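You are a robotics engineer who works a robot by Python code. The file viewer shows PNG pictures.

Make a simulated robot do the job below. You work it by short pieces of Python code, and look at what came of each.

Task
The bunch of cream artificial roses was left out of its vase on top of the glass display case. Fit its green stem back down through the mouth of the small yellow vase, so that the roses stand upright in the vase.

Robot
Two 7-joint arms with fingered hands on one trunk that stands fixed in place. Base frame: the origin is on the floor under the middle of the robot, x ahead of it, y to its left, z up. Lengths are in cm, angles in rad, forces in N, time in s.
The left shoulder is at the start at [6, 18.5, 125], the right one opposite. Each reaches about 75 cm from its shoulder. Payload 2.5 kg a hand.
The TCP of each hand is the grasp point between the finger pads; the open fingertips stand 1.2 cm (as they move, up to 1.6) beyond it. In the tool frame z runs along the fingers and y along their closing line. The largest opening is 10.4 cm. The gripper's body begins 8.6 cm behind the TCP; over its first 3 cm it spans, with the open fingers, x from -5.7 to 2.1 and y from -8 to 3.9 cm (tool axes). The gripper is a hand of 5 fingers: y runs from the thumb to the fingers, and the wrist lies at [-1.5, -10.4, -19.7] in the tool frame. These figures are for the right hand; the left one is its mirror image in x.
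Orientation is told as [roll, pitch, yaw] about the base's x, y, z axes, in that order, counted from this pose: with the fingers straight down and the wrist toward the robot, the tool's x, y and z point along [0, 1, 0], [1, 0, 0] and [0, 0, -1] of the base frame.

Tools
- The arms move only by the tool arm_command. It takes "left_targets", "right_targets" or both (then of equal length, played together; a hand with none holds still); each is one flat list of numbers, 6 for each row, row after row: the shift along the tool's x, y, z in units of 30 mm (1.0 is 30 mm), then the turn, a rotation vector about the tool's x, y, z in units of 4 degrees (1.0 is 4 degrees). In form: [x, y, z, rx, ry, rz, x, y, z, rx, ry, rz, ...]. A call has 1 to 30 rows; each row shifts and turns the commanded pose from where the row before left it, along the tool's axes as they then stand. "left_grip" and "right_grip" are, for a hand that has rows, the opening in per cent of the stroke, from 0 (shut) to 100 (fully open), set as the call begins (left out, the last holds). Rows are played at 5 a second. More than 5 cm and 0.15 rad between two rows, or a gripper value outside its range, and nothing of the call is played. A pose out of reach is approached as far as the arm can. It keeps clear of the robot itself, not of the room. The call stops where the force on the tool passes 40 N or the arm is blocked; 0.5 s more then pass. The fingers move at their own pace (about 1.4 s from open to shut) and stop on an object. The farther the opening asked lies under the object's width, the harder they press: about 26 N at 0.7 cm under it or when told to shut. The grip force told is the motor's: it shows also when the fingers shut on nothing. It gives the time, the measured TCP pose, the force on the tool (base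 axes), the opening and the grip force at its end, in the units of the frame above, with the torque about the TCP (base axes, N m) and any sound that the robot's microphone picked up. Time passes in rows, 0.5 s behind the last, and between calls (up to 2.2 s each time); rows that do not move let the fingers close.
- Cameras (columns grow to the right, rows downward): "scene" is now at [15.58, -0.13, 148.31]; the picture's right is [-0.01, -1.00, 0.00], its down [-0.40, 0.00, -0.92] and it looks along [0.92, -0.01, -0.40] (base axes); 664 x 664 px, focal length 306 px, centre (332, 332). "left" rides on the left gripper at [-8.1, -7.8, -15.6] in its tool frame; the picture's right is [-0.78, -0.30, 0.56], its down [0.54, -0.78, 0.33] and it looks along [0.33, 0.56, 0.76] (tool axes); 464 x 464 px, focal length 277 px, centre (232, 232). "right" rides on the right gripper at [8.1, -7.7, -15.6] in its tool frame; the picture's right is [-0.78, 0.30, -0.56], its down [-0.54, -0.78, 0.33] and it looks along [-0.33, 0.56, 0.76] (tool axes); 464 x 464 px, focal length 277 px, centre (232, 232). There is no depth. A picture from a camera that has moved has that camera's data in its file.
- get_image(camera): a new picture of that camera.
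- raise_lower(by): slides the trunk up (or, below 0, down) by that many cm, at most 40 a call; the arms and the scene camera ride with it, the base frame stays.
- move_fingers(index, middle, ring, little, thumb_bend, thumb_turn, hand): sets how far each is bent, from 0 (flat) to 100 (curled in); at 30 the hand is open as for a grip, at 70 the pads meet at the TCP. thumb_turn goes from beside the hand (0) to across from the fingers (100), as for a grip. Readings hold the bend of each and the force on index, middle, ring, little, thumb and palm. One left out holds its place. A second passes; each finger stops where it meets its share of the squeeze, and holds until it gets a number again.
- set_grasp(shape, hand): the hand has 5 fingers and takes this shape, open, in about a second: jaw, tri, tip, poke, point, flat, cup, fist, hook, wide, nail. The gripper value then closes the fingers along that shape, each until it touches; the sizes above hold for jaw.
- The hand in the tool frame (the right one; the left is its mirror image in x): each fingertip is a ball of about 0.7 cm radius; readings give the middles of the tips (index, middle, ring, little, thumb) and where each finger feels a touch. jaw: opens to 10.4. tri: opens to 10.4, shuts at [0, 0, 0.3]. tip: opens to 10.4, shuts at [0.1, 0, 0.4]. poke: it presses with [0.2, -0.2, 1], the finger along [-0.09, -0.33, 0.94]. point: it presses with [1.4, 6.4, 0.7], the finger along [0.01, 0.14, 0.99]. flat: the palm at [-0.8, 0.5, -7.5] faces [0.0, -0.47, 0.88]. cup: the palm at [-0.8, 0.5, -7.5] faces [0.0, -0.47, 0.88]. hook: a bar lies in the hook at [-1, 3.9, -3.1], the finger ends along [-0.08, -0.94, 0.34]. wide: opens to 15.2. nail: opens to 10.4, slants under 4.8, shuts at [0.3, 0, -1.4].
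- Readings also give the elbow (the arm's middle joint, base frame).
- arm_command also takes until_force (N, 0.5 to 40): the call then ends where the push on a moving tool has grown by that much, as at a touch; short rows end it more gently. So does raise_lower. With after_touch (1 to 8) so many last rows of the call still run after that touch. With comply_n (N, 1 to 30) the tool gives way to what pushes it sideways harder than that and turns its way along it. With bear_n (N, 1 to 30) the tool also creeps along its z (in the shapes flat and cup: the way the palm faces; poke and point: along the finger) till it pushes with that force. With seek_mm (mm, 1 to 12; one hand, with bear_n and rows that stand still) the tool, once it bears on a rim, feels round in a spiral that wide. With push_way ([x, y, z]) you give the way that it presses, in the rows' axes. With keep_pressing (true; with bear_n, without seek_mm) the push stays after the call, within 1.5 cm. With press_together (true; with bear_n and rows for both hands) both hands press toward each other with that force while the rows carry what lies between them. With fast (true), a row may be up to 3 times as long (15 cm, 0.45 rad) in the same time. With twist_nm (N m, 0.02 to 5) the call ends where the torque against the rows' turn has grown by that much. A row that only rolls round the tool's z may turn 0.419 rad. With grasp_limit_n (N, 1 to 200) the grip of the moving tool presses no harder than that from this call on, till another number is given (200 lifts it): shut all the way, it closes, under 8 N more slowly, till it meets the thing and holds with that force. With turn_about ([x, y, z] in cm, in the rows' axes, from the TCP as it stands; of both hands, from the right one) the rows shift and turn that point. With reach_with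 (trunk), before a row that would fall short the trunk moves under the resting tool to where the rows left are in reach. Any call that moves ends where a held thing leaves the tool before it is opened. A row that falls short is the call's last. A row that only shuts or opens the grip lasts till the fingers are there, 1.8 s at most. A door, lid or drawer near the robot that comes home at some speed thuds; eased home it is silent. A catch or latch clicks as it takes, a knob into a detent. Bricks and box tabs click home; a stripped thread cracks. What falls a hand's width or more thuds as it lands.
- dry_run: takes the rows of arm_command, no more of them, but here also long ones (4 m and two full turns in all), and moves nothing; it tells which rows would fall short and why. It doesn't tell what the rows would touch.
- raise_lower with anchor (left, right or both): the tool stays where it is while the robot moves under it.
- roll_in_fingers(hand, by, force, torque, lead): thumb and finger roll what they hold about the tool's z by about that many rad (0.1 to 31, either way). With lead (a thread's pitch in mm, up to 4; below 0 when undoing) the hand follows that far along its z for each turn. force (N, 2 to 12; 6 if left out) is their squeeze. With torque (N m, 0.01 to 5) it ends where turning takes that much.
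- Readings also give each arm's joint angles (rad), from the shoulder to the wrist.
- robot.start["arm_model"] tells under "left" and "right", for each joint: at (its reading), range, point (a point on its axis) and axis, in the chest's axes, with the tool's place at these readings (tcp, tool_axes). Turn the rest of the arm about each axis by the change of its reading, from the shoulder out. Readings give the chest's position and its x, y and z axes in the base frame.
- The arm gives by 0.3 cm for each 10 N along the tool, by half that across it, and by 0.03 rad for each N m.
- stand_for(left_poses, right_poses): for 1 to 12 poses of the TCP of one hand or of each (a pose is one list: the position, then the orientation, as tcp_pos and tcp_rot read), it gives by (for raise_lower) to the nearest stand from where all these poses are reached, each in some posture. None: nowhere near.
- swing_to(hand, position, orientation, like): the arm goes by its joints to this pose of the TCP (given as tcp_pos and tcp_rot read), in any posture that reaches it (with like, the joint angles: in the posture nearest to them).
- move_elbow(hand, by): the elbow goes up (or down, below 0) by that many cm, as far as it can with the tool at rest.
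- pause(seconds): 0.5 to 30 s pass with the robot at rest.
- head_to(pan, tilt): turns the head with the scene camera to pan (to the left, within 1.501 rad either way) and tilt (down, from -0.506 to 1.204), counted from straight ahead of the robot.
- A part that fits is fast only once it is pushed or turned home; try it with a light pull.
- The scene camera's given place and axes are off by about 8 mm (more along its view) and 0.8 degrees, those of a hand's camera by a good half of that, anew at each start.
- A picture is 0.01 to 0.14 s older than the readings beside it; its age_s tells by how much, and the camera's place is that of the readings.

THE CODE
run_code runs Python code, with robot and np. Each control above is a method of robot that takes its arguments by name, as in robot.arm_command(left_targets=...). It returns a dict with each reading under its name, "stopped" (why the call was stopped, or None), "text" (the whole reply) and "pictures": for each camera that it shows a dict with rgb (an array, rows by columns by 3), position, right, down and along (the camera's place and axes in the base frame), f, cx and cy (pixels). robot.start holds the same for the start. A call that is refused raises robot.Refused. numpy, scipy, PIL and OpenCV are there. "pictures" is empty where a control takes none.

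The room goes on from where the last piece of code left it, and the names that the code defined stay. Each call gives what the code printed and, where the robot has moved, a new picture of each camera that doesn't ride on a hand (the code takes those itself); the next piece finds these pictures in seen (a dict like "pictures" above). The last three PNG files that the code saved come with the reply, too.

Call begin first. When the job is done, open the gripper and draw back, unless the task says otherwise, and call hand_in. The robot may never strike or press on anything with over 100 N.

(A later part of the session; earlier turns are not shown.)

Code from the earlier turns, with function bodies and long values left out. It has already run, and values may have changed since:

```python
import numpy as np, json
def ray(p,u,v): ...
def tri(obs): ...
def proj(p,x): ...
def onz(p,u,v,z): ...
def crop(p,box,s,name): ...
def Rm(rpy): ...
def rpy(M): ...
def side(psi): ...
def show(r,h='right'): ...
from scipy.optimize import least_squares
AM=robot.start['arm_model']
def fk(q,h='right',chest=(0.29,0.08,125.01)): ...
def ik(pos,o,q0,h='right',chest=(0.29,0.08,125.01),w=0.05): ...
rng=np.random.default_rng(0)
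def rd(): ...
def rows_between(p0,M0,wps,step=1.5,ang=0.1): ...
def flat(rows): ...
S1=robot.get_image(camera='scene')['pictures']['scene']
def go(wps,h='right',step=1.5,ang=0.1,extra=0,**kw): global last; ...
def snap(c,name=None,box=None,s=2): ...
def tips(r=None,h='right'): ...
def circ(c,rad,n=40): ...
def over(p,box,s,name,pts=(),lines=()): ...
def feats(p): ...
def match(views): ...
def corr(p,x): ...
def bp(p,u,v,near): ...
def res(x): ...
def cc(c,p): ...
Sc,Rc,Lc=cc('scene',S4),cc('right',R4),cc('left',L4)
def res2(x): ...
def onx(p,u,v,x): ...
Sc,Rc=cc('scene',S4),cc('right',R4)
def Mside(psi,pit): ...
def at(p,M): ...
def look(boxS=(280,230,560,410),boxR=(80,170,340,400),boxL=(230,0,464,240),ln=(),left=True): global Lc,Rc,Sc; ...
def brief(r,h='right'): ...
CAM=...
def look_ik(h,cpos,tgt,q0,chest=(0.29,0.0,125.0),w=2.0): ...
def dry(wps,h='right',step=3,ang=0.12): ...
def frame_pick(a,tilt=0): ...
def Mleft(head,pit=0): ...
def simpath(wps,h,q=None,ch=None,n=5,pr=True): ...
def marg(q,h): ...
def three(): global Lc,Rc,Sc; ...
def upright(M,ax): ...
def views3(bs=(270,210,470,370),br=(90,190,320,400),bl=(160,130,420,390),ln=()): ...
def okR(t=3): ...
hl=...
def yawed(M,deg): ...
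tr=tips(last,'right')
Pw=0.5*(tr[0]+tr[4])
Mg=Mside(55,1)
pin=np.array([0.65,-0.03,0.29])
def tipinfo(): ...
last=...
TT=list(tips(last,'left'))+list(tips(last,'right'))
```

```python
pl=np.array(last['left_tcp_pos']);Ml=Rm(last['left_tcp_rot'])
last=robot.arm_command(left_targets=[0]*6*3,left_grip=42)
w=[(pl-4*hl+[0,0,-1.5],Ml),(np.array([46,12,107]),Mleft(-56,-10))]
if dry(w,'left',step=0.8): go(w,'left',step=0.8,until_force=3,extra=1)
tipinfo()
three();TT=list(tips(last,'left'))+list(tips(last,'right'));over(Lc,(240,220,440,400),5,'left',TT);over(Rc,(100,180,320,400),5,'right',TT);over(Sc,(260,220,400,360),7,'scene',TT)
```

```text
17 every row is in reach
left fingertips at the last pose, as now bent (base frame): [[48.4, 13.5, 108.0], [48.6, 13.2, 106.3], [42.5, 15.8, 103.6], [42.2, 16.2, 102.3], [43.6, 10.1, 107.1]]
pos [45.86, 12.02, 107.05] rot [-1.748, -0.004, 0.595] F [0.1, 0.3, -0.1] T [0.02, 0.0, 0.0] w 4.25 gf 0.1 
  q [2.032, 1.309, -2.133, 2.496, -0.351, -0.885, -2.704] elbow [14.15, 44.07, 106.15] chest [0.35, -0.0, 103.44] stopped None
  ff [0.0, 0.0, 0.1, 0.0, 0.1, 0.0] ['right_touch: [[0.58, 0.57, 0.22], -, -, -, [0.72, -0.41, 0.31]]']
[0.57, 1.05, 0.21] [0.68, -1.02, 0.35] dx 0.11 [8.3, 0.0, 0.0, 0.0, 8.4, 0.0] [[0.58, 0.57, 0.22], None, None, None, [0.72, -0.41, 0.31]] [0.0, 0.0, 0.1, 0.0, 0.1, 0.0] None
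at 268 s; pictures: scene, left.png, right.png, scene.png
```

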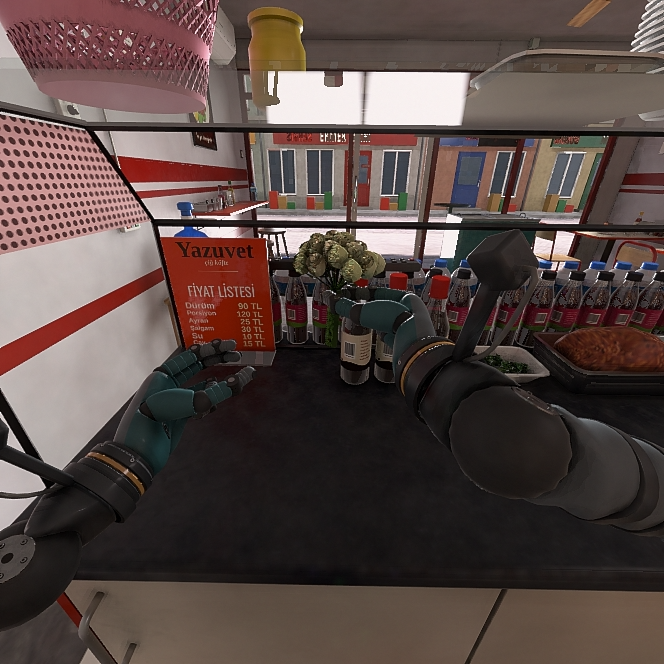

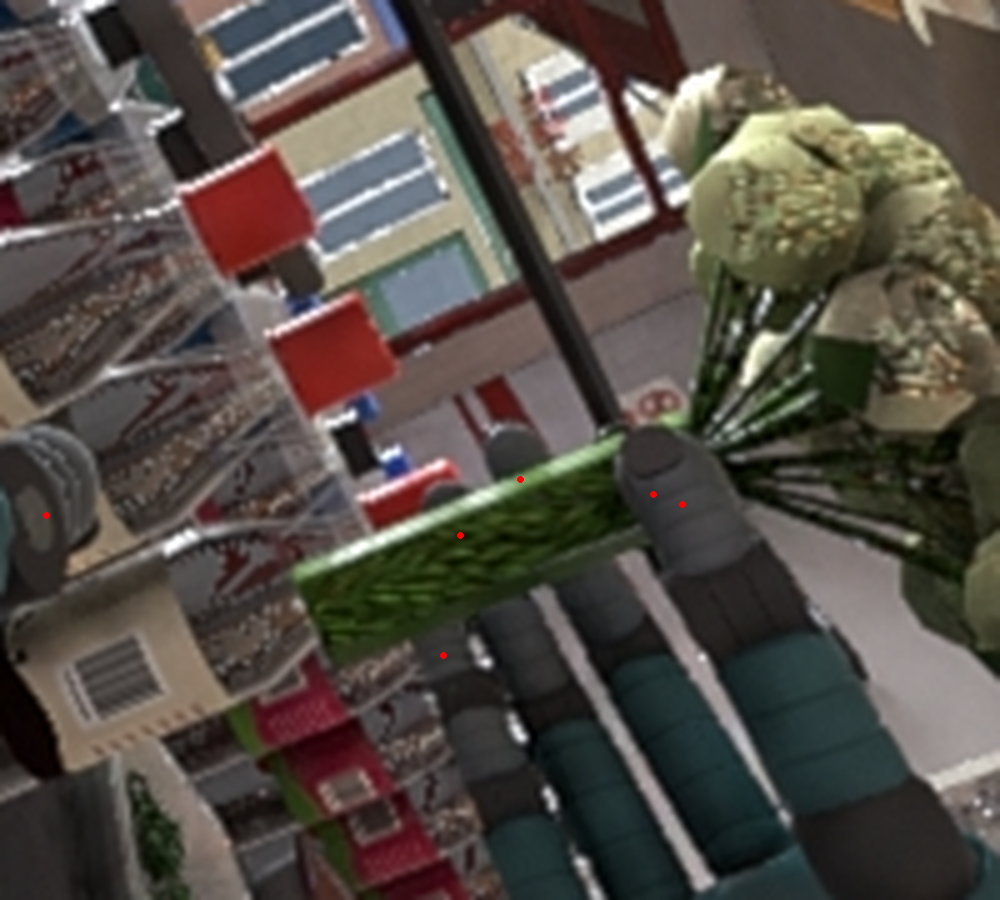

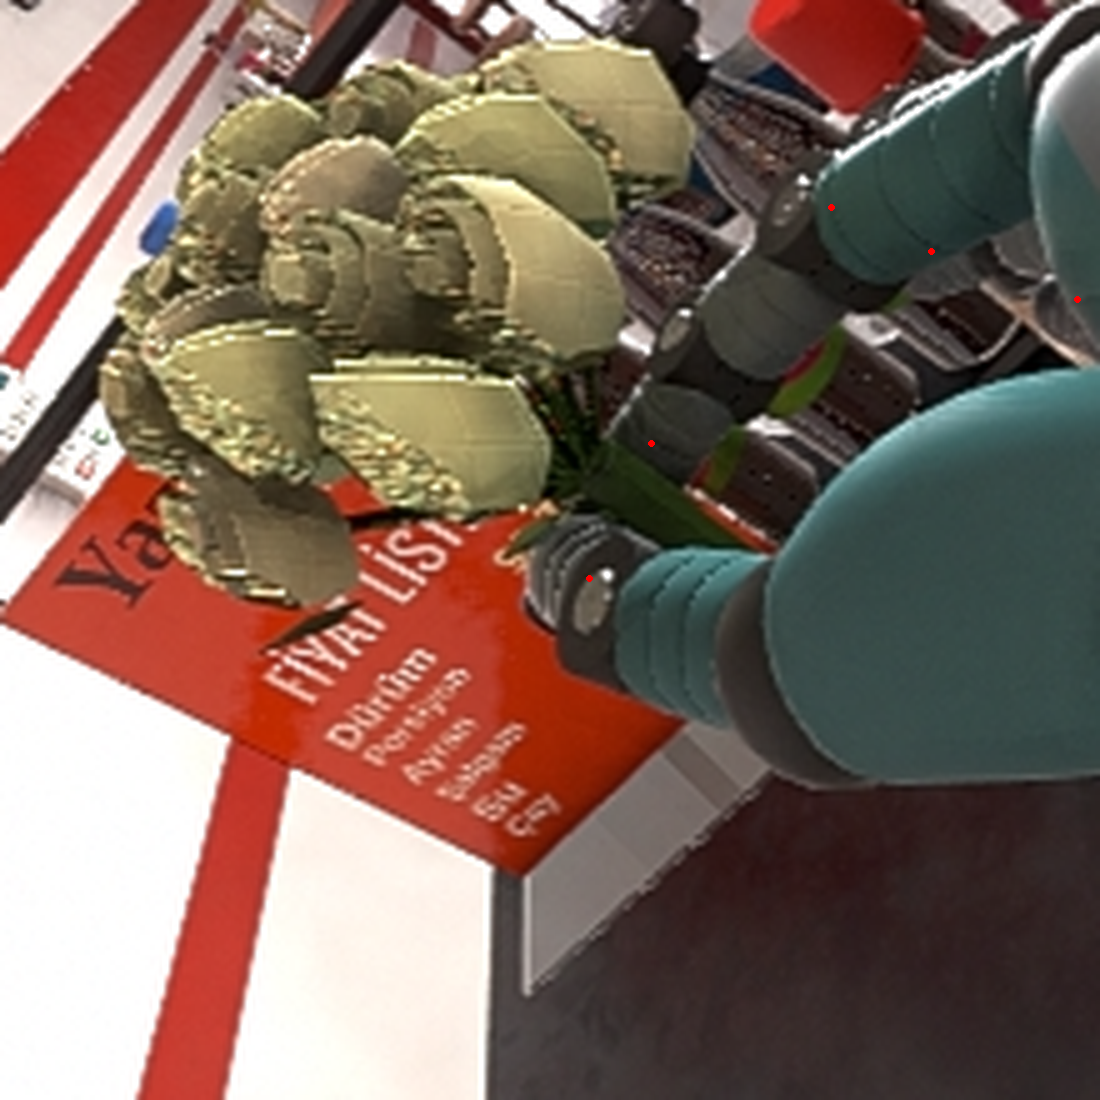

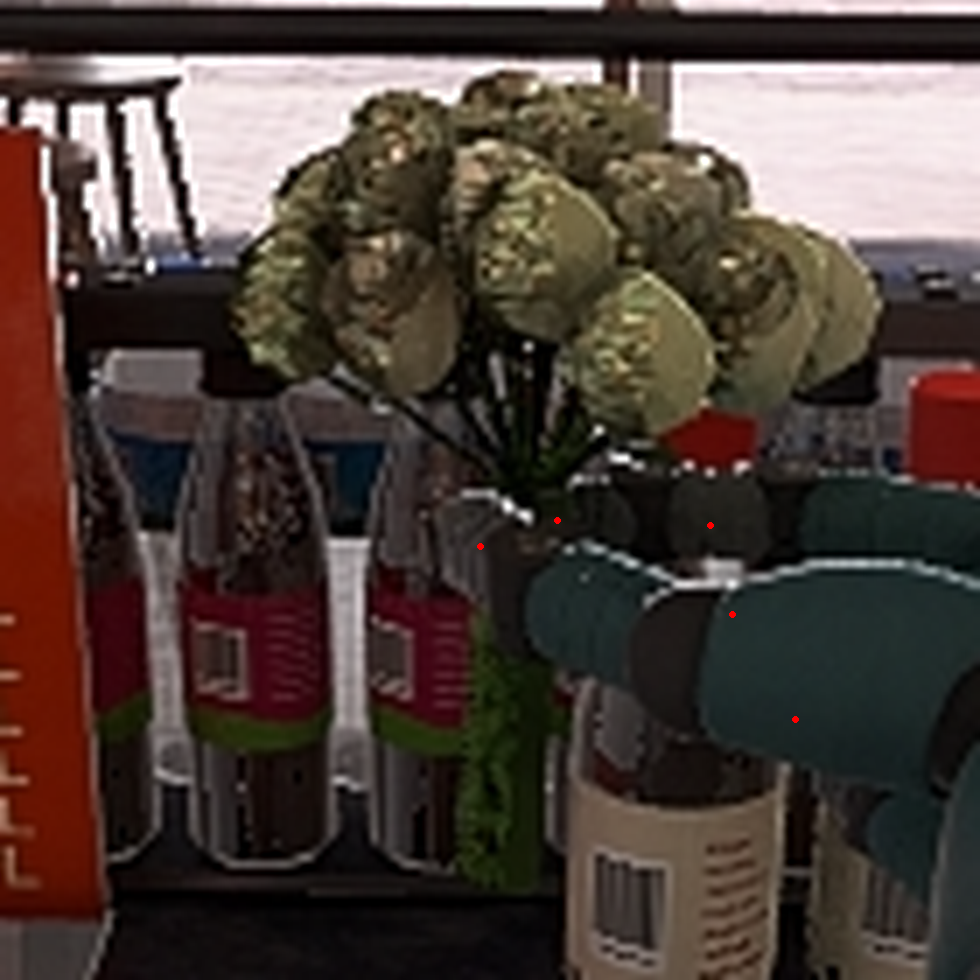

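```python
bt=tri([(Sc,331,345),(Lc,303,344.4)]);tp=tri([(Sc,334.7,290.7),(Lc,382.4,312.4)]);print(bt,tp)
Mr=Rm(last['right_tcp_rot']);pr=np.array(last['right_tcp_pos'])
d=tp[0]-bt[0];print(np.linalg.norm(d),d/np.linalg.norm(d));ax_r=Mr.T@d/np.linalg.norm(d);foot_r=Mr.T@(bt[0]-pr);print(ax_r,foot_r,Mr.T@(tp[0]-pr))
Rref=Rc['rgb'].copy()
wl=[([38,26,103],Mleft(-52,-5)),([28,36,100],Mleft(-45,0)),([24,48,100],Mleft(-25,0))]
if dry(wl,'left',step=1.8,ang=0.06): go(wl,'left',step=1.8,ang=0.06,until_force=8,extra=1)
Mu=upright(Mr,ax_r);print(rpy(Mu))
wo=[([46,-10,118],Mu),([39,-22,120],yawed(Mu,3)),([31,-28,121],yawed(Mu,3))]
dry(wo,'right',step=1.5);tipinfo()
```

```text
(array([ 48.98,   0.9 , 108.04]), [0.13, 0.13]) (array([ 49.03,   0.63, 115.29]), [0.19, 0.19])
7.2551981365087475 [ 0.01 -0.04  1.  ]
[ 1.    0.02 -0.05] [-5.83 -0.02  0.74] [1.42 0.14 0.4 ]
27 left hand would fall short: row 2, 3, 5 (row 2: joint 4 at its end (1 is at the shoulder); short by 0.9 cm and 0.0 rad; another posture of the arm reaches the last pose; with reach_with the robot looks for a place from which the rows are in reach)
left fingertips at the last pose, as now bent (base frame): [[25.6, 50.5, 101.0], [25.6, 50.5, 99.2], [18.7, 49.8, 97.6], [18.1, 50.0, 96.4], [23.0, 45.2, 100.1]]
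[ 1.52 -0.02 -0.61]
25 every row is in reach
right fingertips at the last pose, as now bent (base frame): [[31.8, -28.3, 121.6], [36.7, -31.3, 120.0], [36.4, -31.8, 118.2], [34.8, -33.2, 116.8], [30.2, -27.1, 121.7]]
[0.57, 1.05, 0.21] [0.68, -1.02, 0.35] dx 0.11 [8.3, 0.0, 0.0, 0.0, 8.4, 0.0] [[0.58, 0.57, 0.22], None, None, None, [0.72, -0.41, 0.31]] [0.0, 0.0, 0.1, 0.0, 0.1, 0.0] None
at 268 s; pictures: scene
```

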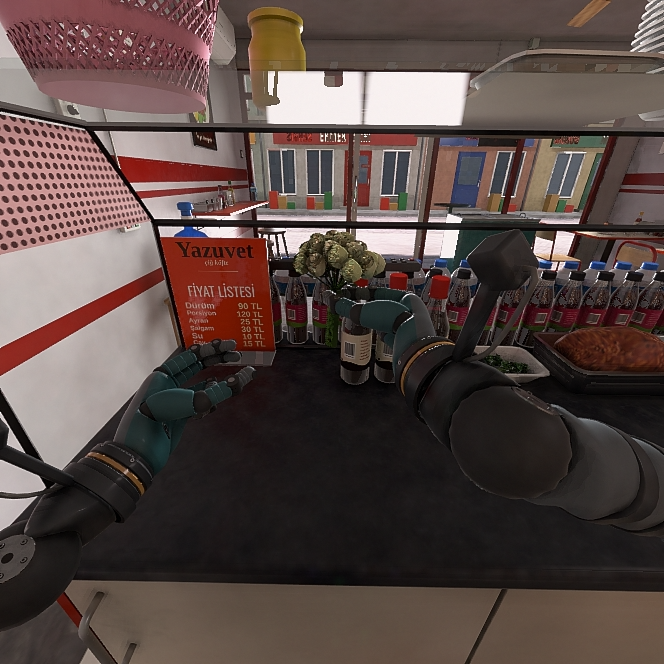

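```python
for wl in [[([46,20,106],Mleft(-60,-8)),([36,26,104],Mleft(-62,-5)),([28,38,103],Mleft(-50,0)),([26,48,103],Mleft(-35,0))],
           [([47,18,104],Mleft(-65,-8)),([35,26,102],Mleft(-68,-5)),([27,40,102],Mleft(-50,0))]]:
    if dry(wl,'left',step=1.9,ang=0.06):
        go(wl,'left',step=1.9,ang=0.06,until_force=8,extra=1);break
tipinfo()
```

```text
26 every row is in reach
left fingertips at the last pose, as now bent (base frame): [[28.0, 50.2, 104.0], [28.0, 50.2, 102.2], [21.1, 50.6, 100.6], [20.4, 50.9, 99.4], [24.5, 45.4, 103.1]]
pos [25.91, 48.11, 103.15] rot [-1.572, 0.004, 0.959] F [-0.8, -0.2, 0.1] T [0.0, 0.0, 0.0] w 4.27 gf 0.0 
  q [0.944, 2.546, -1.681, 1.976, -2.173, -0.878, -0.838] elbow [-11.53, 35.17, 115.68] chest [0.17, 0.08, 103.59] stopped None
  ff [0.1, 0.0, 0.0, 0.0, 0.0, 0.1] ['right_touch: [[0.62, 0.59, 0.24], -, -, -, [0.74, -0.39, 0.31]]']
[0.57, 1.05, 0.21] [0.68, -1.02, 0.35] dx 0.11 [8.4, 0.1, 0.0, 0.1, 8.4, 0.0] [[0.62, 0.59, 0.24], None, None, None, [0.74, -0.39, 0.31]] [0.1, 0.0, 0.0, 0.0, 0.0, 0.1] None
at 288 s; pictures: scene
```

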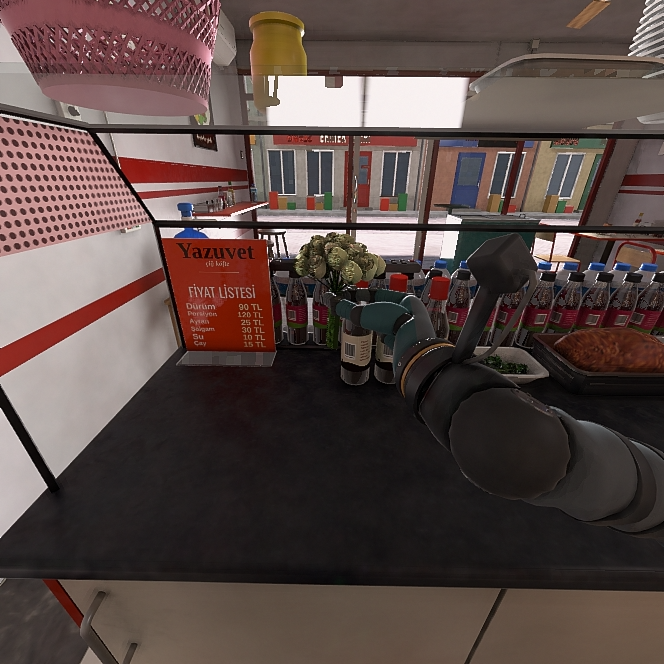

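```python
wo=[([46,-10,117],Mu),([39,-22,119],yawed(Mu,3))]
if dry(wo,'right',step=1.0): go(wo,'right',step=1.0,extra=1);tipinfo()
wo=[([31,-28,120],yawed(Mu,3))]
if okR(5) and dry(wo,'right',step=0.8): go(wo,'right',step=0.8,extra=1);tipinfo()
Rc=cc('right',robot.get_image(camera='right')['pictures']['right']);over(Rc,(100,180,320,400),5,'right',list(tips()))
```

```text
27 every row is in reach
right fingertips at the last pose, as now bent (base frame): [[40.1, -22.4, 119.7], [45.0, -25.4, 118.1], [44.7, -26.0, 116.4], [43.1, -27.3, 114.9], [38.5, -21.2, 119.9]]
pos [39.13, -22.06, 119.03] rot [1.523, -0.023, -0.555] F [0.6, -0.2, -0.7] T [0.0, -0.03, 0.0] w 0.49 gf 7.9 
  q [1.419, 1.843, -0.737, 2.309, 1.618, -0.534, 1.957] elbow [0.29, -44.85, 105.97] chest [0.09, 0.02, 103.73] stopped None
  ff [8.3, 0.1, 0.0, 0.0, 8.3, 0.0] ['right_touch: [[0.62, 0.63, 0.23], -, -, -, [0.74, -0.35, 0.31]]']
[0.57, 1.05, 0.21] [0.63, -1.02, 0.35] dx 0.06 [8.3, 0.1, 0.0, 0.0, 8.3, 0.0] [[0.62, 0.63, 0.23], None, None, None, [0.74, -0.35, 0.31]] [0.0, 0.1, 0.1, 0.0, 0.0, 0.1] None
13 every row is in reach
right fingertips at the last pose, as now bent (base frame): [[31.9, -28.4, 120.7], [36.8, -31.4, 119.1], [36.5, -31.9, 117.4], [34.9, -33.2, 115.9], [30.3, -27.1, 120.8]]
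pos [30.94, -28.08, 120.14] rot [1.52, -0.024, -0.552] F [-0.2, 0.2, -0.7] T [0.02, -0.04, -0.04] w 0.5 gf 8.1 
  q [1.796, 2.129, -0.934, 2.232, 2.244, -0.74, 1.381] elbow [-7.09, -42.3, 102.31] chest [0.05, 0.01, 103.73] stopped None
  ff [8.2, 0.0, 0.0, 0.0, 8.3, 0.0] ['right_touch: [[0.6, 0.62, 0.16], -, -, -, [0.71, -0.35, 0.22]]']
[0.57, 1.05, 0.21] [0.63, -1.02, 0.35] dx 0.06 [8.2, 0.0, 0.0, 0.0, 8.3, 0.0] [[0.6, 0.62, 0.16], None, None, None, [0.71, -0.35, 0.22]] [0.0, 0.0, 0.0, 0.1, 0.1, 0.0] None
at 298 s; pictures: scene, right.png
```

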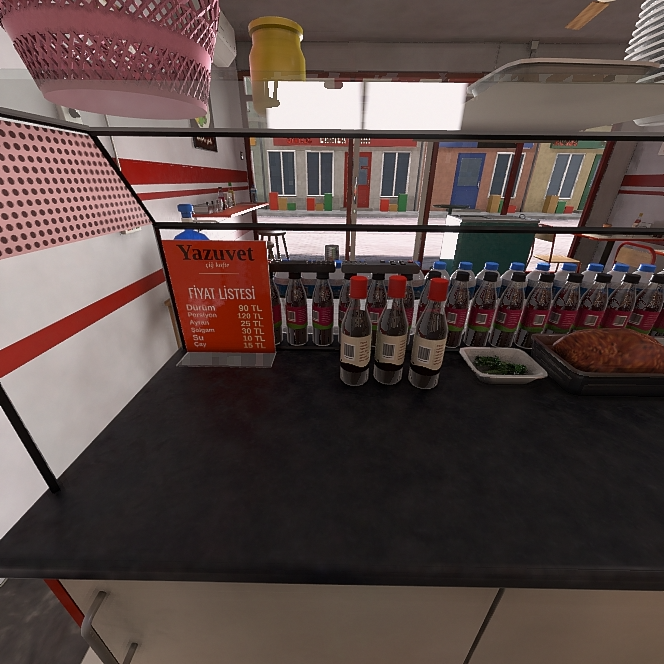

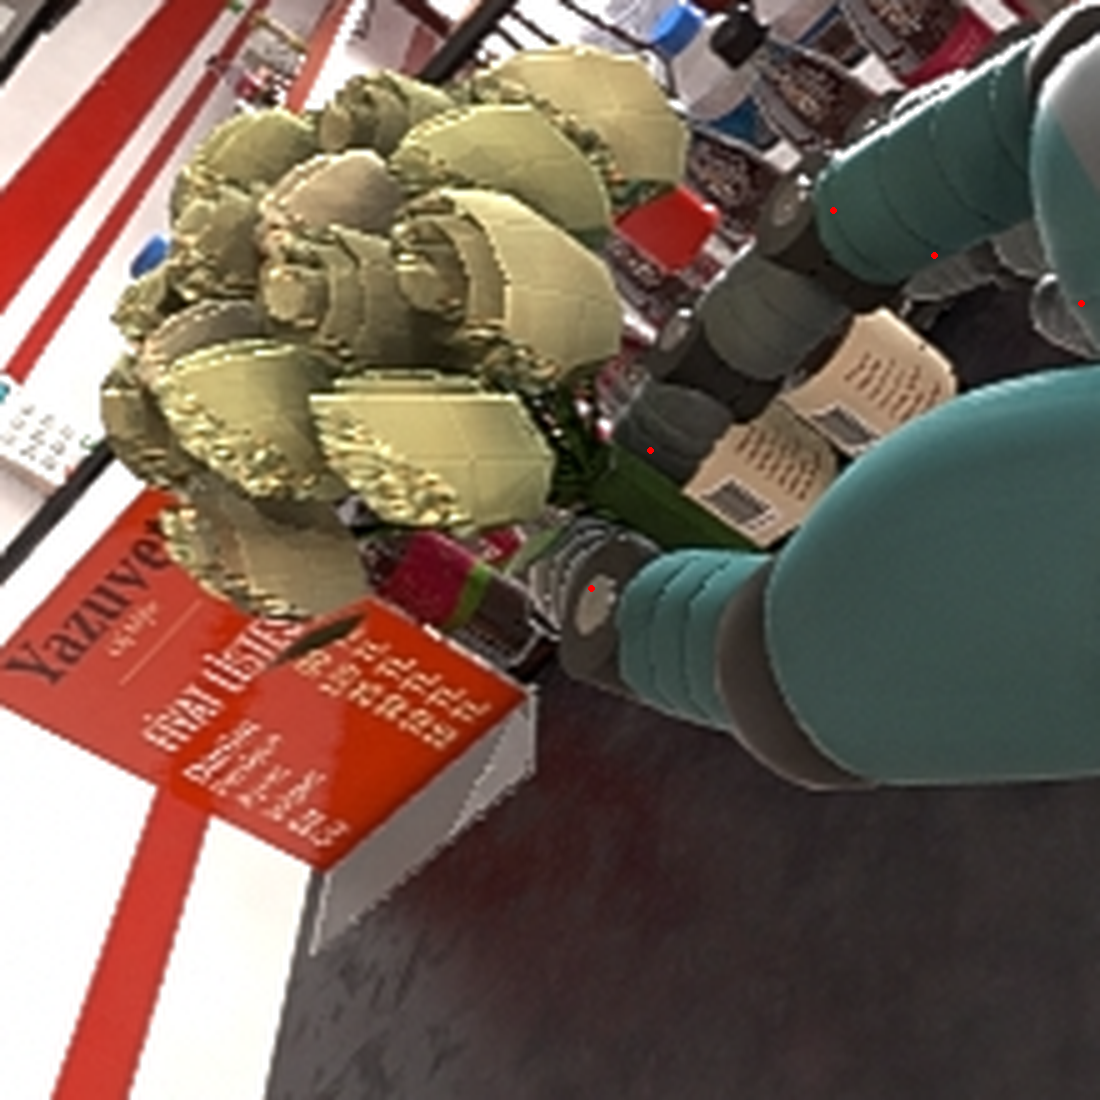

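```python
S1c=cc('scene',S1)
st=[onz(S1c,u,v,z).round(1) for u,v,z in [(392,297,134),(335,283,134),(450,282,134),(398,282,137)]];print(st)
if min(s[0] for s in st)>42:
    for b in (12,12):
        last=robot.raise_lower(by=b,until_force=4);brief(last);
        if last['stopped'] or not okR(5): break
    tipinfo();print(last['left_tcp_pos'],last['trunk travel left (down, up)'])
last=robot.head_to(pan=0.0,tilt=0.3)
Rc=cc('right',robot.get_image(camera='right')['pictures']['right']);over(Rc,(0,0,464,464),2,'right',list(tips()))
```

```text
[array([ 48.3, -40.5, 134. ]), array([ 60.5, -37.6, 134. ]), array([ 49.5, -57.6, 134. ]), array([ 46.6, -39.7, 137. ])]
pos [31.06, -28.03, 132.19] rot [1.525, -0.024, -0.556] F [-0.5, 0.6, -0.1] T [0.01, 0.0, 0.01] w 0.5 gf 8.2 
  q [1.768, 2.124, -0.902, 2.218, 2.255, -0.742, 1.384] elbow [-7.06, -42.29, 114.05] chest [-0.11, 0.08, 115.38] stopped None
  ff [8.3, 0.0, 0.0, 0.0, 8.4, 0.1] ['right_touch: [[0.62, 0.62, 0.23], -, -, -, [0.67, -0.35, 0.37]]']
pos [30.82, -27.91, 144.16] rot [1.523, -0.024, -0.556] F [-0.1, -0.2, -1.3] T [-0.02, -0.02, 0.04] w 0.5 gf 8.9 
  q [1.784, 2.133, -0.923, 2.231, 2.25, -0.737, 1.381] elbow [-7.16, -42.32, 126.2] chest [-0.06, -0.01, 127.63] stopped None
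  ff [8.3, 0.0, 0.1, 0.0, 8.2, 0.0] ['right_touch: [[0.53, 0.62, 0.15], -, -, -, [0.73, -0.34, 0.31]]']
[0.57, 1.05, 0.21] [0.63, -1.02, 0.35] dx 0.06 [8.3, 0.0, 0.1, 0.0, 8.2, 0.0] [[0.53, 0.62, 0.15], None, None, None, [0.73, -0.34, 0.31]] [0.1, 0.0, 0.0, 0.0, 0.0, 0.0] None
[25.78, 47.76, 127.15] [-83.1, 1.9]
at 315 s; pictures: scene, right.png
```

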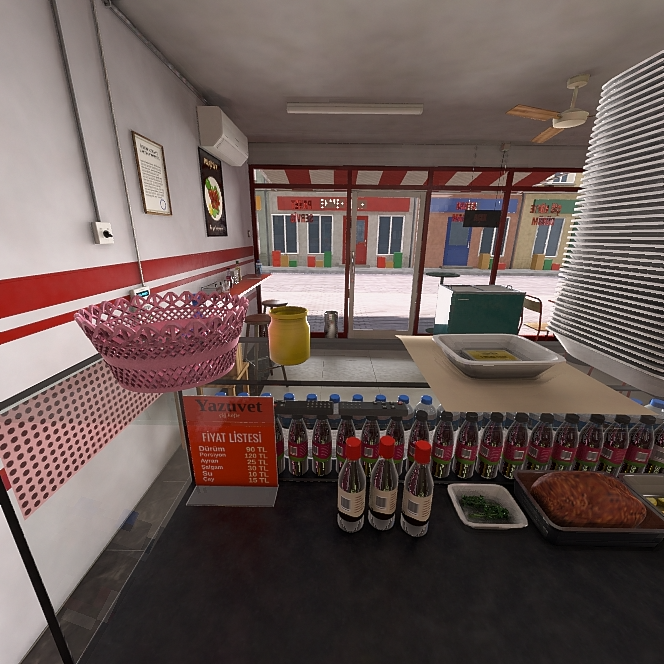

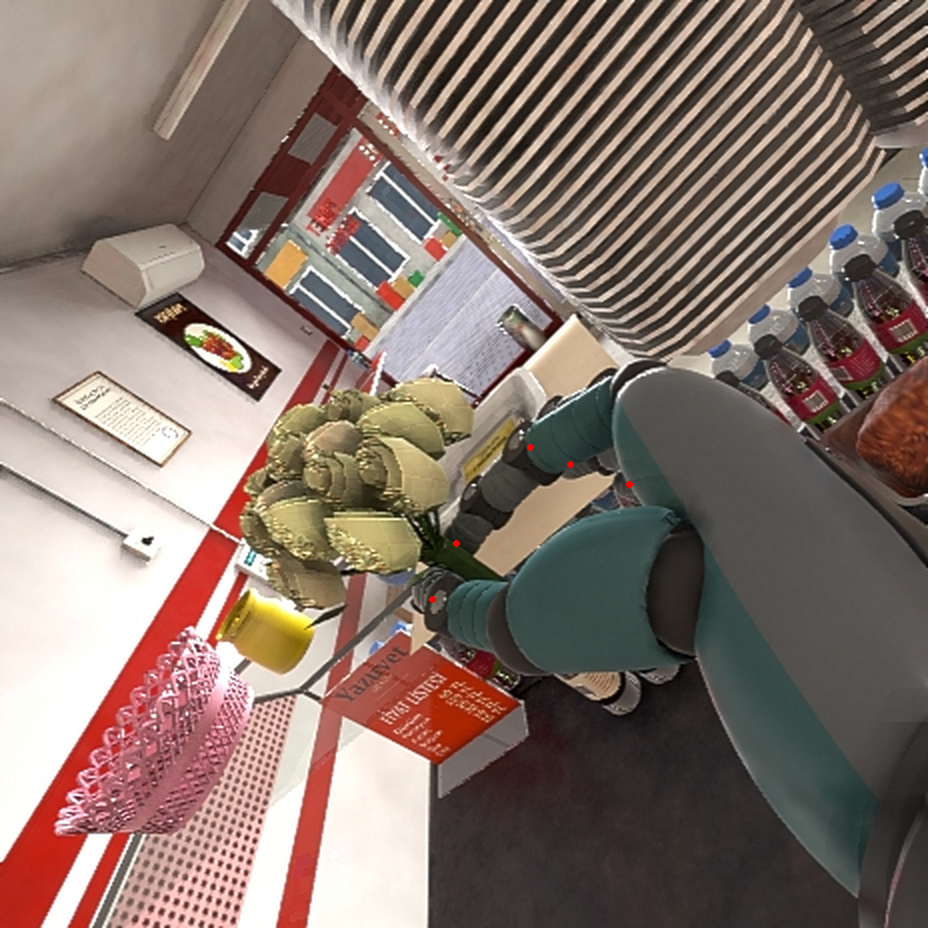

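```python
ch=last['chest position'];q0=np.array(last['left_joint angles']);print(q0)
cands=[]
for k in range(40):
    qq=q0+rng.normal(0,1.0,7)*(k>0)
    q,e=look_ik('left',np.array([30,28,163]),[59,6,147],qq,ch,w=0.7)
    if np.linalg.norm(e)>1.5: continue
    p,M,pts=fk(q,'left',ch);pv=M.T@(np.array([59,7,142])-p-M@CAM['left'][0])
    path=[fk(q0+(q-q0)*t,'left',ch) for t in np.linspace(0,1,15)]
    mx=max(a[0][0] if a[0][2]<152 else 0 for a in path);mz=min(a[0][2] for a in path)
    cands.append((np.abs(q-q0).sum(),q,p,rpy(M),pts[3],mx,mz,marg(q,'left')))
for c in sorted(cands,key=lambda c:c[0])[:10]: print('%.1f'%c[0],c[1],'tcp',c[2],c[3],'elb',c[4],'maxx low %.0f minz %.0f m %.2f'%c[5:])
dry([([30,36,140],Mleft(-55,0)),([36,24,153],Mleft(-62,15))],'left')
```

```text
[ 0.96  2.54 -1.68  1.98 -2.18 -0.87 -0.84]
4.0 [ 0.12  2.49  0.03  1.53 -2.53 -0.88 -0.22] tcp [ 41.77  17.45 152.18] [-1.13 -0.36 -0.02] elb [  5.03  34.9  149.17] maxx low 42 minz 127 m 0.08
4.1 [ 0.16  2.49  0.02  1.58 -2.53 -0.82 -0.12] tcp [ 41.63  17.16 152.44] [-1.2  -0.29  0.05] elb [  4.24  34.92 149.12] maxx low 42 minz 127 m 0.08
4.1 [ 0.13  2.49  0.04  1.53 -2.54 -0.86 -0.18] tcp [ 41.73  17.35 152.33] [-1.14 -0.34 -0.  ] elb [  4.85  34.89 149.17] maxx low 42 minz 127 m 0.08
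4.1 [ 0.18  2.49  0.02  1.63 -2.52 -0.77 -0.07] tcp [ 41.57  16.85 152.48] [-1.25 -0.25  0.09] elb [  3.62  34.93 149.06] maxx low 42 minz 127 m 0.08
4.1 [ 0.11  2.49  0.05  1.51 -2.55 -0.89 -0.21] tcp [ 41.8   17.42 152.29] [-1.11 -0.36 -0.03] elb [  5.19  34.88 149.19] maxx low 42 minz 127 m 0.08
4.1 [ 0.12  2.49  0.05  1.53 -2.55 -0.86 -0.16] tcp [ 41.89  17.17 152.37] [-1.14 -0.33  0.  ] elb [  4.99  34.87 149.19] maxx low 42 minz 127 m 0.08
4.2 [ 0.08  2.49  0.06  1.47 -2.56 -0.93 -0.28] tcp [ 41.92  17.66 152.08] [-1.05 -0.4  -0.08] elb [  5.8   34.86 149.21] maxx low 42 minz 127 m 0.08
4.2 [ 0.06  2.49  0.06  1.44 -2.54 -0.96 -0.34] tcp [ 41.97  17.97 151.88] [-1.01 -0.44 -0.12] elb [  6.22  34.87 149.2 ] maxx low 42 minz 127 m 0.08
4.2 [ 0.08  2.49  0.06  1.46 -2.56 -0.93 -0.29] tcp [ 41.98  17.64 152.04] [-1.04 -0.41 -0.09] elb [  5.92  34.86 149.21] maxx low 42 minz 127 m 0.08
4.2 [ 0.23  2.49  0.02  1.68 -2.54 -0.69  0.08] tcp [ 41.39  16.49 152.95] [-1.33 -0.16  0.16] elb [  2.66  34.93 148.95] maxx low 42 minz 127 m 0.08
13 left hand would fall short: row 2, 3, 4, 5, 6, 7, 8, 9, 10, 11, 12, 13 (row 2: joint 2 at its end (1 is at the shoulder); short by 2.6 cm and 0.052 rad; another posture of the arm reaches the last pose; with reach_with the robot looks for a place from which the rows are in reach)
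left fingertips at the last pose, as now bent (base frame): [[39.0, 24.9, 153.6], [38.8, 25.3, 151.9], [32.7, 29.0, 151.9], [32.2, 29.9, 150.9], [33.6, 22.4, 152.7]]
at 315 s; pictures: scene
```

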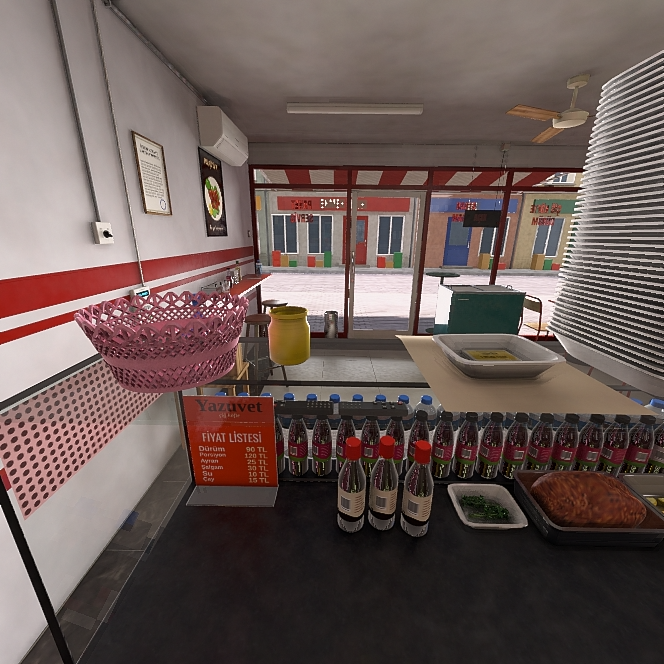

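```python
dirc=np.array([0.33,0.56,0.76])+0.25*np.array([-0.78,-0.30,0.56])-0.25*np.array([0.54,-0.78,0.33]);dirc/=np.linalg.norm(dirc)
def look2(cpos,tgt,qq):
    g=np.array(AM['left']['range']);cp=CAM['left'][0]
    def f(q):
        p,M,_=fk(q,'left',ch);c=p+M@cp;d=np.array(tgt)-c;d/=np.linalg.norm(d)
        return np.r_[(c-cpos)*0.5,60*(M@dirc-d),0.7*(q-qq)]
    s=least_squares(f,np.clip(qq,g[:,0]+.2,g[:,1]-.2),bounds=(g[:,0]+.12,g[:,1]-.12));return s.x,s.fun[:6]
cands=[]
for k in range(40):
    q,e=look2(np.array([27,30,167]),[59,6,146],q0+rng.normal(0,1.0,7)*(k>0))
    if np.linalg.norm(e)>1.5: continue
    p,M,pts=fk(q,'left',ch);path=[fk(q0+(q-q0)*t,'left',ch) for t in np.linspace(0,1,15)]
    mx=max(a[0][0] if a[0][2]<152 else 0 for a in path);mz=min(a[0][2] for a in path)
    cands.append((np.abs(q-q0).sum(),q,p,rpy(M),pts[3],mx,mz,marg(q,'left')))
cands.sort(key=lambda c:c[0])
for c in cands[:4]+cands[-4:]: print('%.1f'%c[0],c[1],'tcp',c[2],c[3],'elb',c[4],'maxx low %.0f minz %.0f m %.2f'%c[5:])
q=cands[0][1]
for t in np.linspace(0,1,8): a=fk(q0+(q-q0)*t,'left',ch);print(a[0],a[2][5])
```

```text
7.1 [ 0.49  2.45  0.29  1.67 -0.16  1.07 -1.1 ] tcp [ 32.84  14.9  156.24] [-1.64  0.88  0.4 ] elb [ -2.59  35.36 147.16] maxx low 39 minz 127 m 0.12
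7.3 [ 0.37  2.24  0.56  1.68 -0.46  1.13 -0.96] tcp [ 32.83  15.2  155.59] [-1.59  0.82  0.4 ] elb [  0.75  39.   144.63] maxx low 44 minz 127 m 0.32
7.3 [ 2.85  1.14 -1.63  1.69 -0.93  1.4  -0.69] tcp [ 32.85  15.54 155.04] [-1.56  0.77  0.4 ] elb [  9.52  42.18 140.17] maxx low 49 minz 127 m 0.12
7.4 [ 2.85  1.2  -1.69  1.67 -0.92  1.42 -1.18] tcp [ 33.09  17.86 152.67] [-1.34  0.49  0.36] elb [  9.19  42.97 138.65] maxx low 49 minz 127 m 0.12
11.0 [ 2.15  0.9  -0.7   1.13  1.7  -1.89  0.59] tcp [ 38.32  25.91 151.24] [-0.63 -0.24 -0.1 ] elb [ 19.53  38.93 138.69] maxx low 45 minz 127 m 0.12
12.4 [-0.09  2.45  0.42  0.87 -0.17  1.44  2.87] tcp [ 40.01  27.81 152.62] [-0.35 -0.37 -0.34] elb [  9.25  35.17 148.66] maxx low 43 minz 127 m 0.12
12.4 [-0.08  2.45  0.41  0.88 -0.17  1.44  2.88] tcp [ 39.98  27.72 152.56] [-0.37 -0.36 -0.33] elb [  9.18  35.18 148.66] maxx low 43 minz 127 m 0.12
12.9 [ 2.71  0.1   0.58  0.18 -0.07 -1.89 -2.36] tcp [ 42.52  18.52 166.86] [ 1.43  0.62 -1.67] elb [ 15.27  22.4  152.64] maxx low 35 minz 127 m 0.12
[ 25.39  47.81 127.22] [  3.25  50.59 125.69]
[ 29.65  53.17 134.32] [  7.49  51.32 131.86]
[ 33.09  55.27 141.21] [ 11.48  50.34 138.14]
[ 36.29  53.79 146.75] [ 14.88  47.81 144.21]
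[ 39.25  48.47 150.66] [ 17.34  44.01 149.82]
[ 40.93  39.33 153.29] [ 18.61  39.36 154.8 ]
[ 39.39  27.33 155.08] [ 18.52  34.33 159.03]
[ 32.84  14.9  156.24] [ 17.03  29.45 162.48]
at 315 s; pictures: none, as the robot has not moved
```

```python
for t in (0.5,1.0):
    qq=q0+(q-q0)*t;p,M,_=fk(qq,'left',ch)
    last=robot.swing_to(hand='left',position=[float(a) for a in p],orientation=[float(a) for a in rpy(M)],like=[float(a) for a in qq]);brief(last,'left')
    if last['stopped']: break
tipinfo()
Lo=cc('left',snap('left'))
```

```text
pos [37.7, 51.69, 148.89] rot [-1.742, 0.273, 1.287] F [-0.7, 0.0, -0.5] T [0.0, 0.02, 0.03] w 4.27 gf 0.1 
  q [0.752, 2.492, -0.7, 1.826, -1.134, 0.117, -1.014] elbow [-7.02, 36.04, 143.92] chest [0.03, 0.03, 127.57] stopped None
  ff [0.1, 0.0, 0.1, 0.0, 0.0, 0.0] ['right_touch: [[0.54, 0.62, 0.21], -, -, -, [0.71, -0.41, 0.3]]']
pos [32.89, 14.81, 156.19] rot [-1.635, 0.881, 0.404] F [-1.1, -0.2, 0.0] T [0.0, 0.0, 0.0] w 4.27 gf 0.1 
  q [0.489, 2.41, 0.332, 1.667, -0.211, 1.089, -1.058] elbow [-1.75, 36.08, 146.68] chest [0.14, -0.08, 127.59] stopped None
  ff [0.0, 0.1, 0.0, 0.1, 0.1, 0.0] ['right_touch: [[0.62, 0.63, 0.14], -, -, -, [0.66, -0.39, 0.36]]']
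[0.57, 1.05, 0.21] [0.63, -1.02, 0.35] dx 0.06 [8.3, 0.0, 0.0, 0.0, 8.2, 0.0] [[0.62, 0.63, 0.14], None, None, None, [0.66, -0.39, 0.36]] [0.0, 0.1, 0.0, 0.1, 0.1, 0.0] None
at 321 s; pictures: scene, left.png
```

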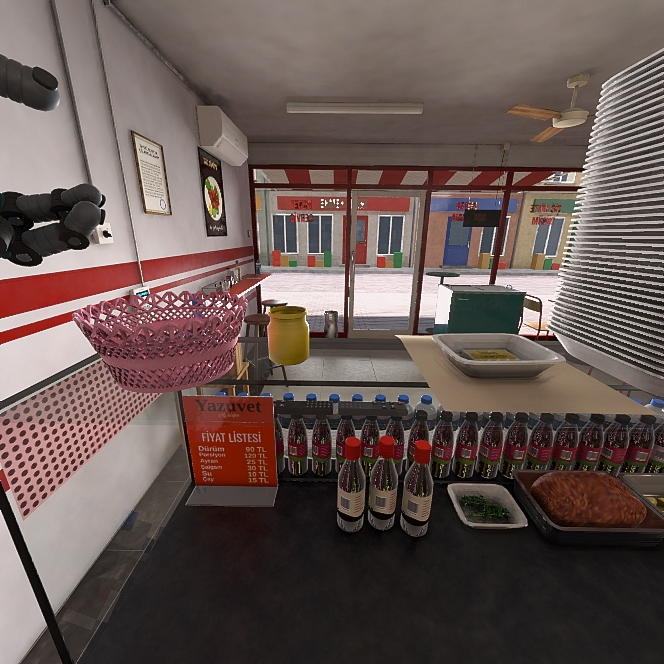

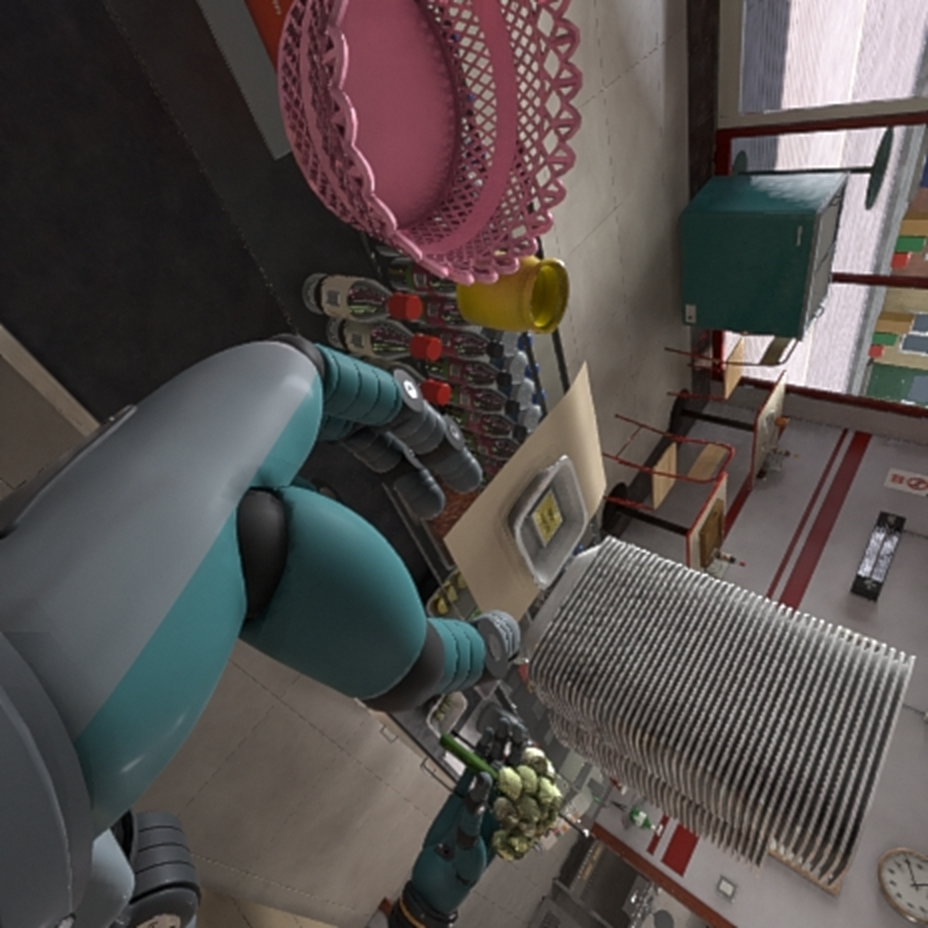

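```python
Mv=yawed(Mu,-3)
w1=[([35,-23,151],yawed(Mu,2)),([44,-10,151],Mu)];w2=[([53.5,0.5,151],Mv)];w3=[([58.5,6.4,151],Mv),([58.5,6.4,142.6],Mv)]
simpath(w1+w2+w3,'right');dry(w1+w2+w3,'right',step=2.2)
if dry(w1,'right',step=1.0): go(w1,'right',step=1.0,extra=1);tipinfo()
if okR(5) and dry(w2,'right',step=0.8): go(w2,'right',step=0.8,extra=2);tipinfo()
three();TT=list(tips());ln=[circ([58.8,6.9,141.8],2.8)]
over(Lc,(220,90,400,270),6,'left',TT,ln);over(Rc,(100,200,340,440),4,'right',TT,ln);over(Sc,(240,180,440,380),5,'scene',TT,ln)
```

```text
[ 1.46  1.6  -0.32  2.13  1.71 -1.05  1.96] err 0.01 elbow [  5.91 -45.58 129.5 ] wrist [ 15.54 -34.   150.17]
[ 1.75  0.88 -0.7   2.12  1.   -1.38  2.35] err 0.00 elbow [ 23.39 -38.62 132.35] wrist [ 24.16 -20.3  150.19]
[ 1.8   0.44 -0.96  1.75  0.62 -1.32  2.43] err 0.00 elbow [ 30.   -28.67 134.46] wrist [ 33.15  -8.75 150.19]
[ 1.82  0.21 -1.04  1.42  0.52 -1.18  2.42] err 0.00 elbow [ 31.45 -22.59 135.36] wrist [ 38.15  -2.85 150.19]
[ 1.63  0.3  -1.11  1.65  0.34 -1.19  2.57] err 0.00 elbow [ 32.07 -24.75 130.06] wrist [ 38.15  -2.85 141.79]
28 every row is in reach
right fingertips at the last pose, as now bent (base frame): [[59.3, 6.1, 143.3], [63.8, 2.6, 141.8], [63.5, 2.2, 140.0], [61.8, 1.0, 138.6], [57.8, 7.5, 143.4]]
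26 every row is in reach
right fingertips at the last pose, as now bent (base frame): [[44.8, -10.2, 151.9], [49.6, -13.4, 150.3], [49.3, -13.9, 148.5], [47.6, -15.1, 147.1], [43.3, -8.8, 151.9]]
pos [43.93, -9.79, 151.23] rot [1.523, -0.017, -0.607] F [-0.8, -0.2, 0.2] T [-0.03, 0.0, 0.02] w 0.5 gf 7.7 
  q [0.099, 2.304, 0.632, 2.124, 1.213, -0.513, 2.869] elbow [5.75, -37.67, 146.6] chest [0.2, -0.04, 127.68] stopped None
  ff [8.1, 0.0, 0.0, 0.0, 8.1, 0.0] ['right_touch: [[0.57, 0.59, 0.18], -, -, -, [0.72, -0.42, 0.24]]']
[0.57, 1.05, 0.21] [0.63, -1.02, 0.35] dx 0.06 [8.1, 0.0, 0.0, 0.0, 8.1, 0.0] [[0.57, 0.59, 0.18], None, None, None, [0.72, -0.42, 0.24]] [0.0, 0.0, 0.0, 0.1, 0.0, 0.0] None
18 every row is in reach
right fingertips at the last pose, as now bent (base frame): [[54.4, 0.1, 151.6], [58.9, -3.4, 150.1], [58.6, -3.9, 148.3], [56.9, -5.0, 146.9], [52.9, 1.5, 151.7]]
pos [53.48, 0.56, 150.92] rot [1.531, -0.024, -0.658] F [0.1, 0.5, -1.1] T [0.02, 0.0, 0.03] w 0.48 gf 8.1 
  q [-0.864, 2.557, 1.557, 1.775, 0.831, -1.023, 2.812] elbow [24.17, -31.64, 143.04] chest [0.29, 0.12, 127.73] stopped None
  ff [8.1, 0.1, 0.0, 0.1, 8.3, 0.0] ['right_touch: [[0.66, 0.59, 0.17], -, -, -, [0.65, -0.39, 0.3]]']
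[0.57, 1.05, 0.21] [0.52, -1.03, 0.38] dx -0.05 [8.1, 0.1, 0.0, 0.1, 8.3, 0.0] [[0.66, 0.59, 0.17], None, None, None, [0.65, -0.39, 0.3]] [0.0, 0.1, 0.0, 0.1, 0.1, 0.1] None
at 331 s; pictures: scene, left.png, right.png, scene.png
```

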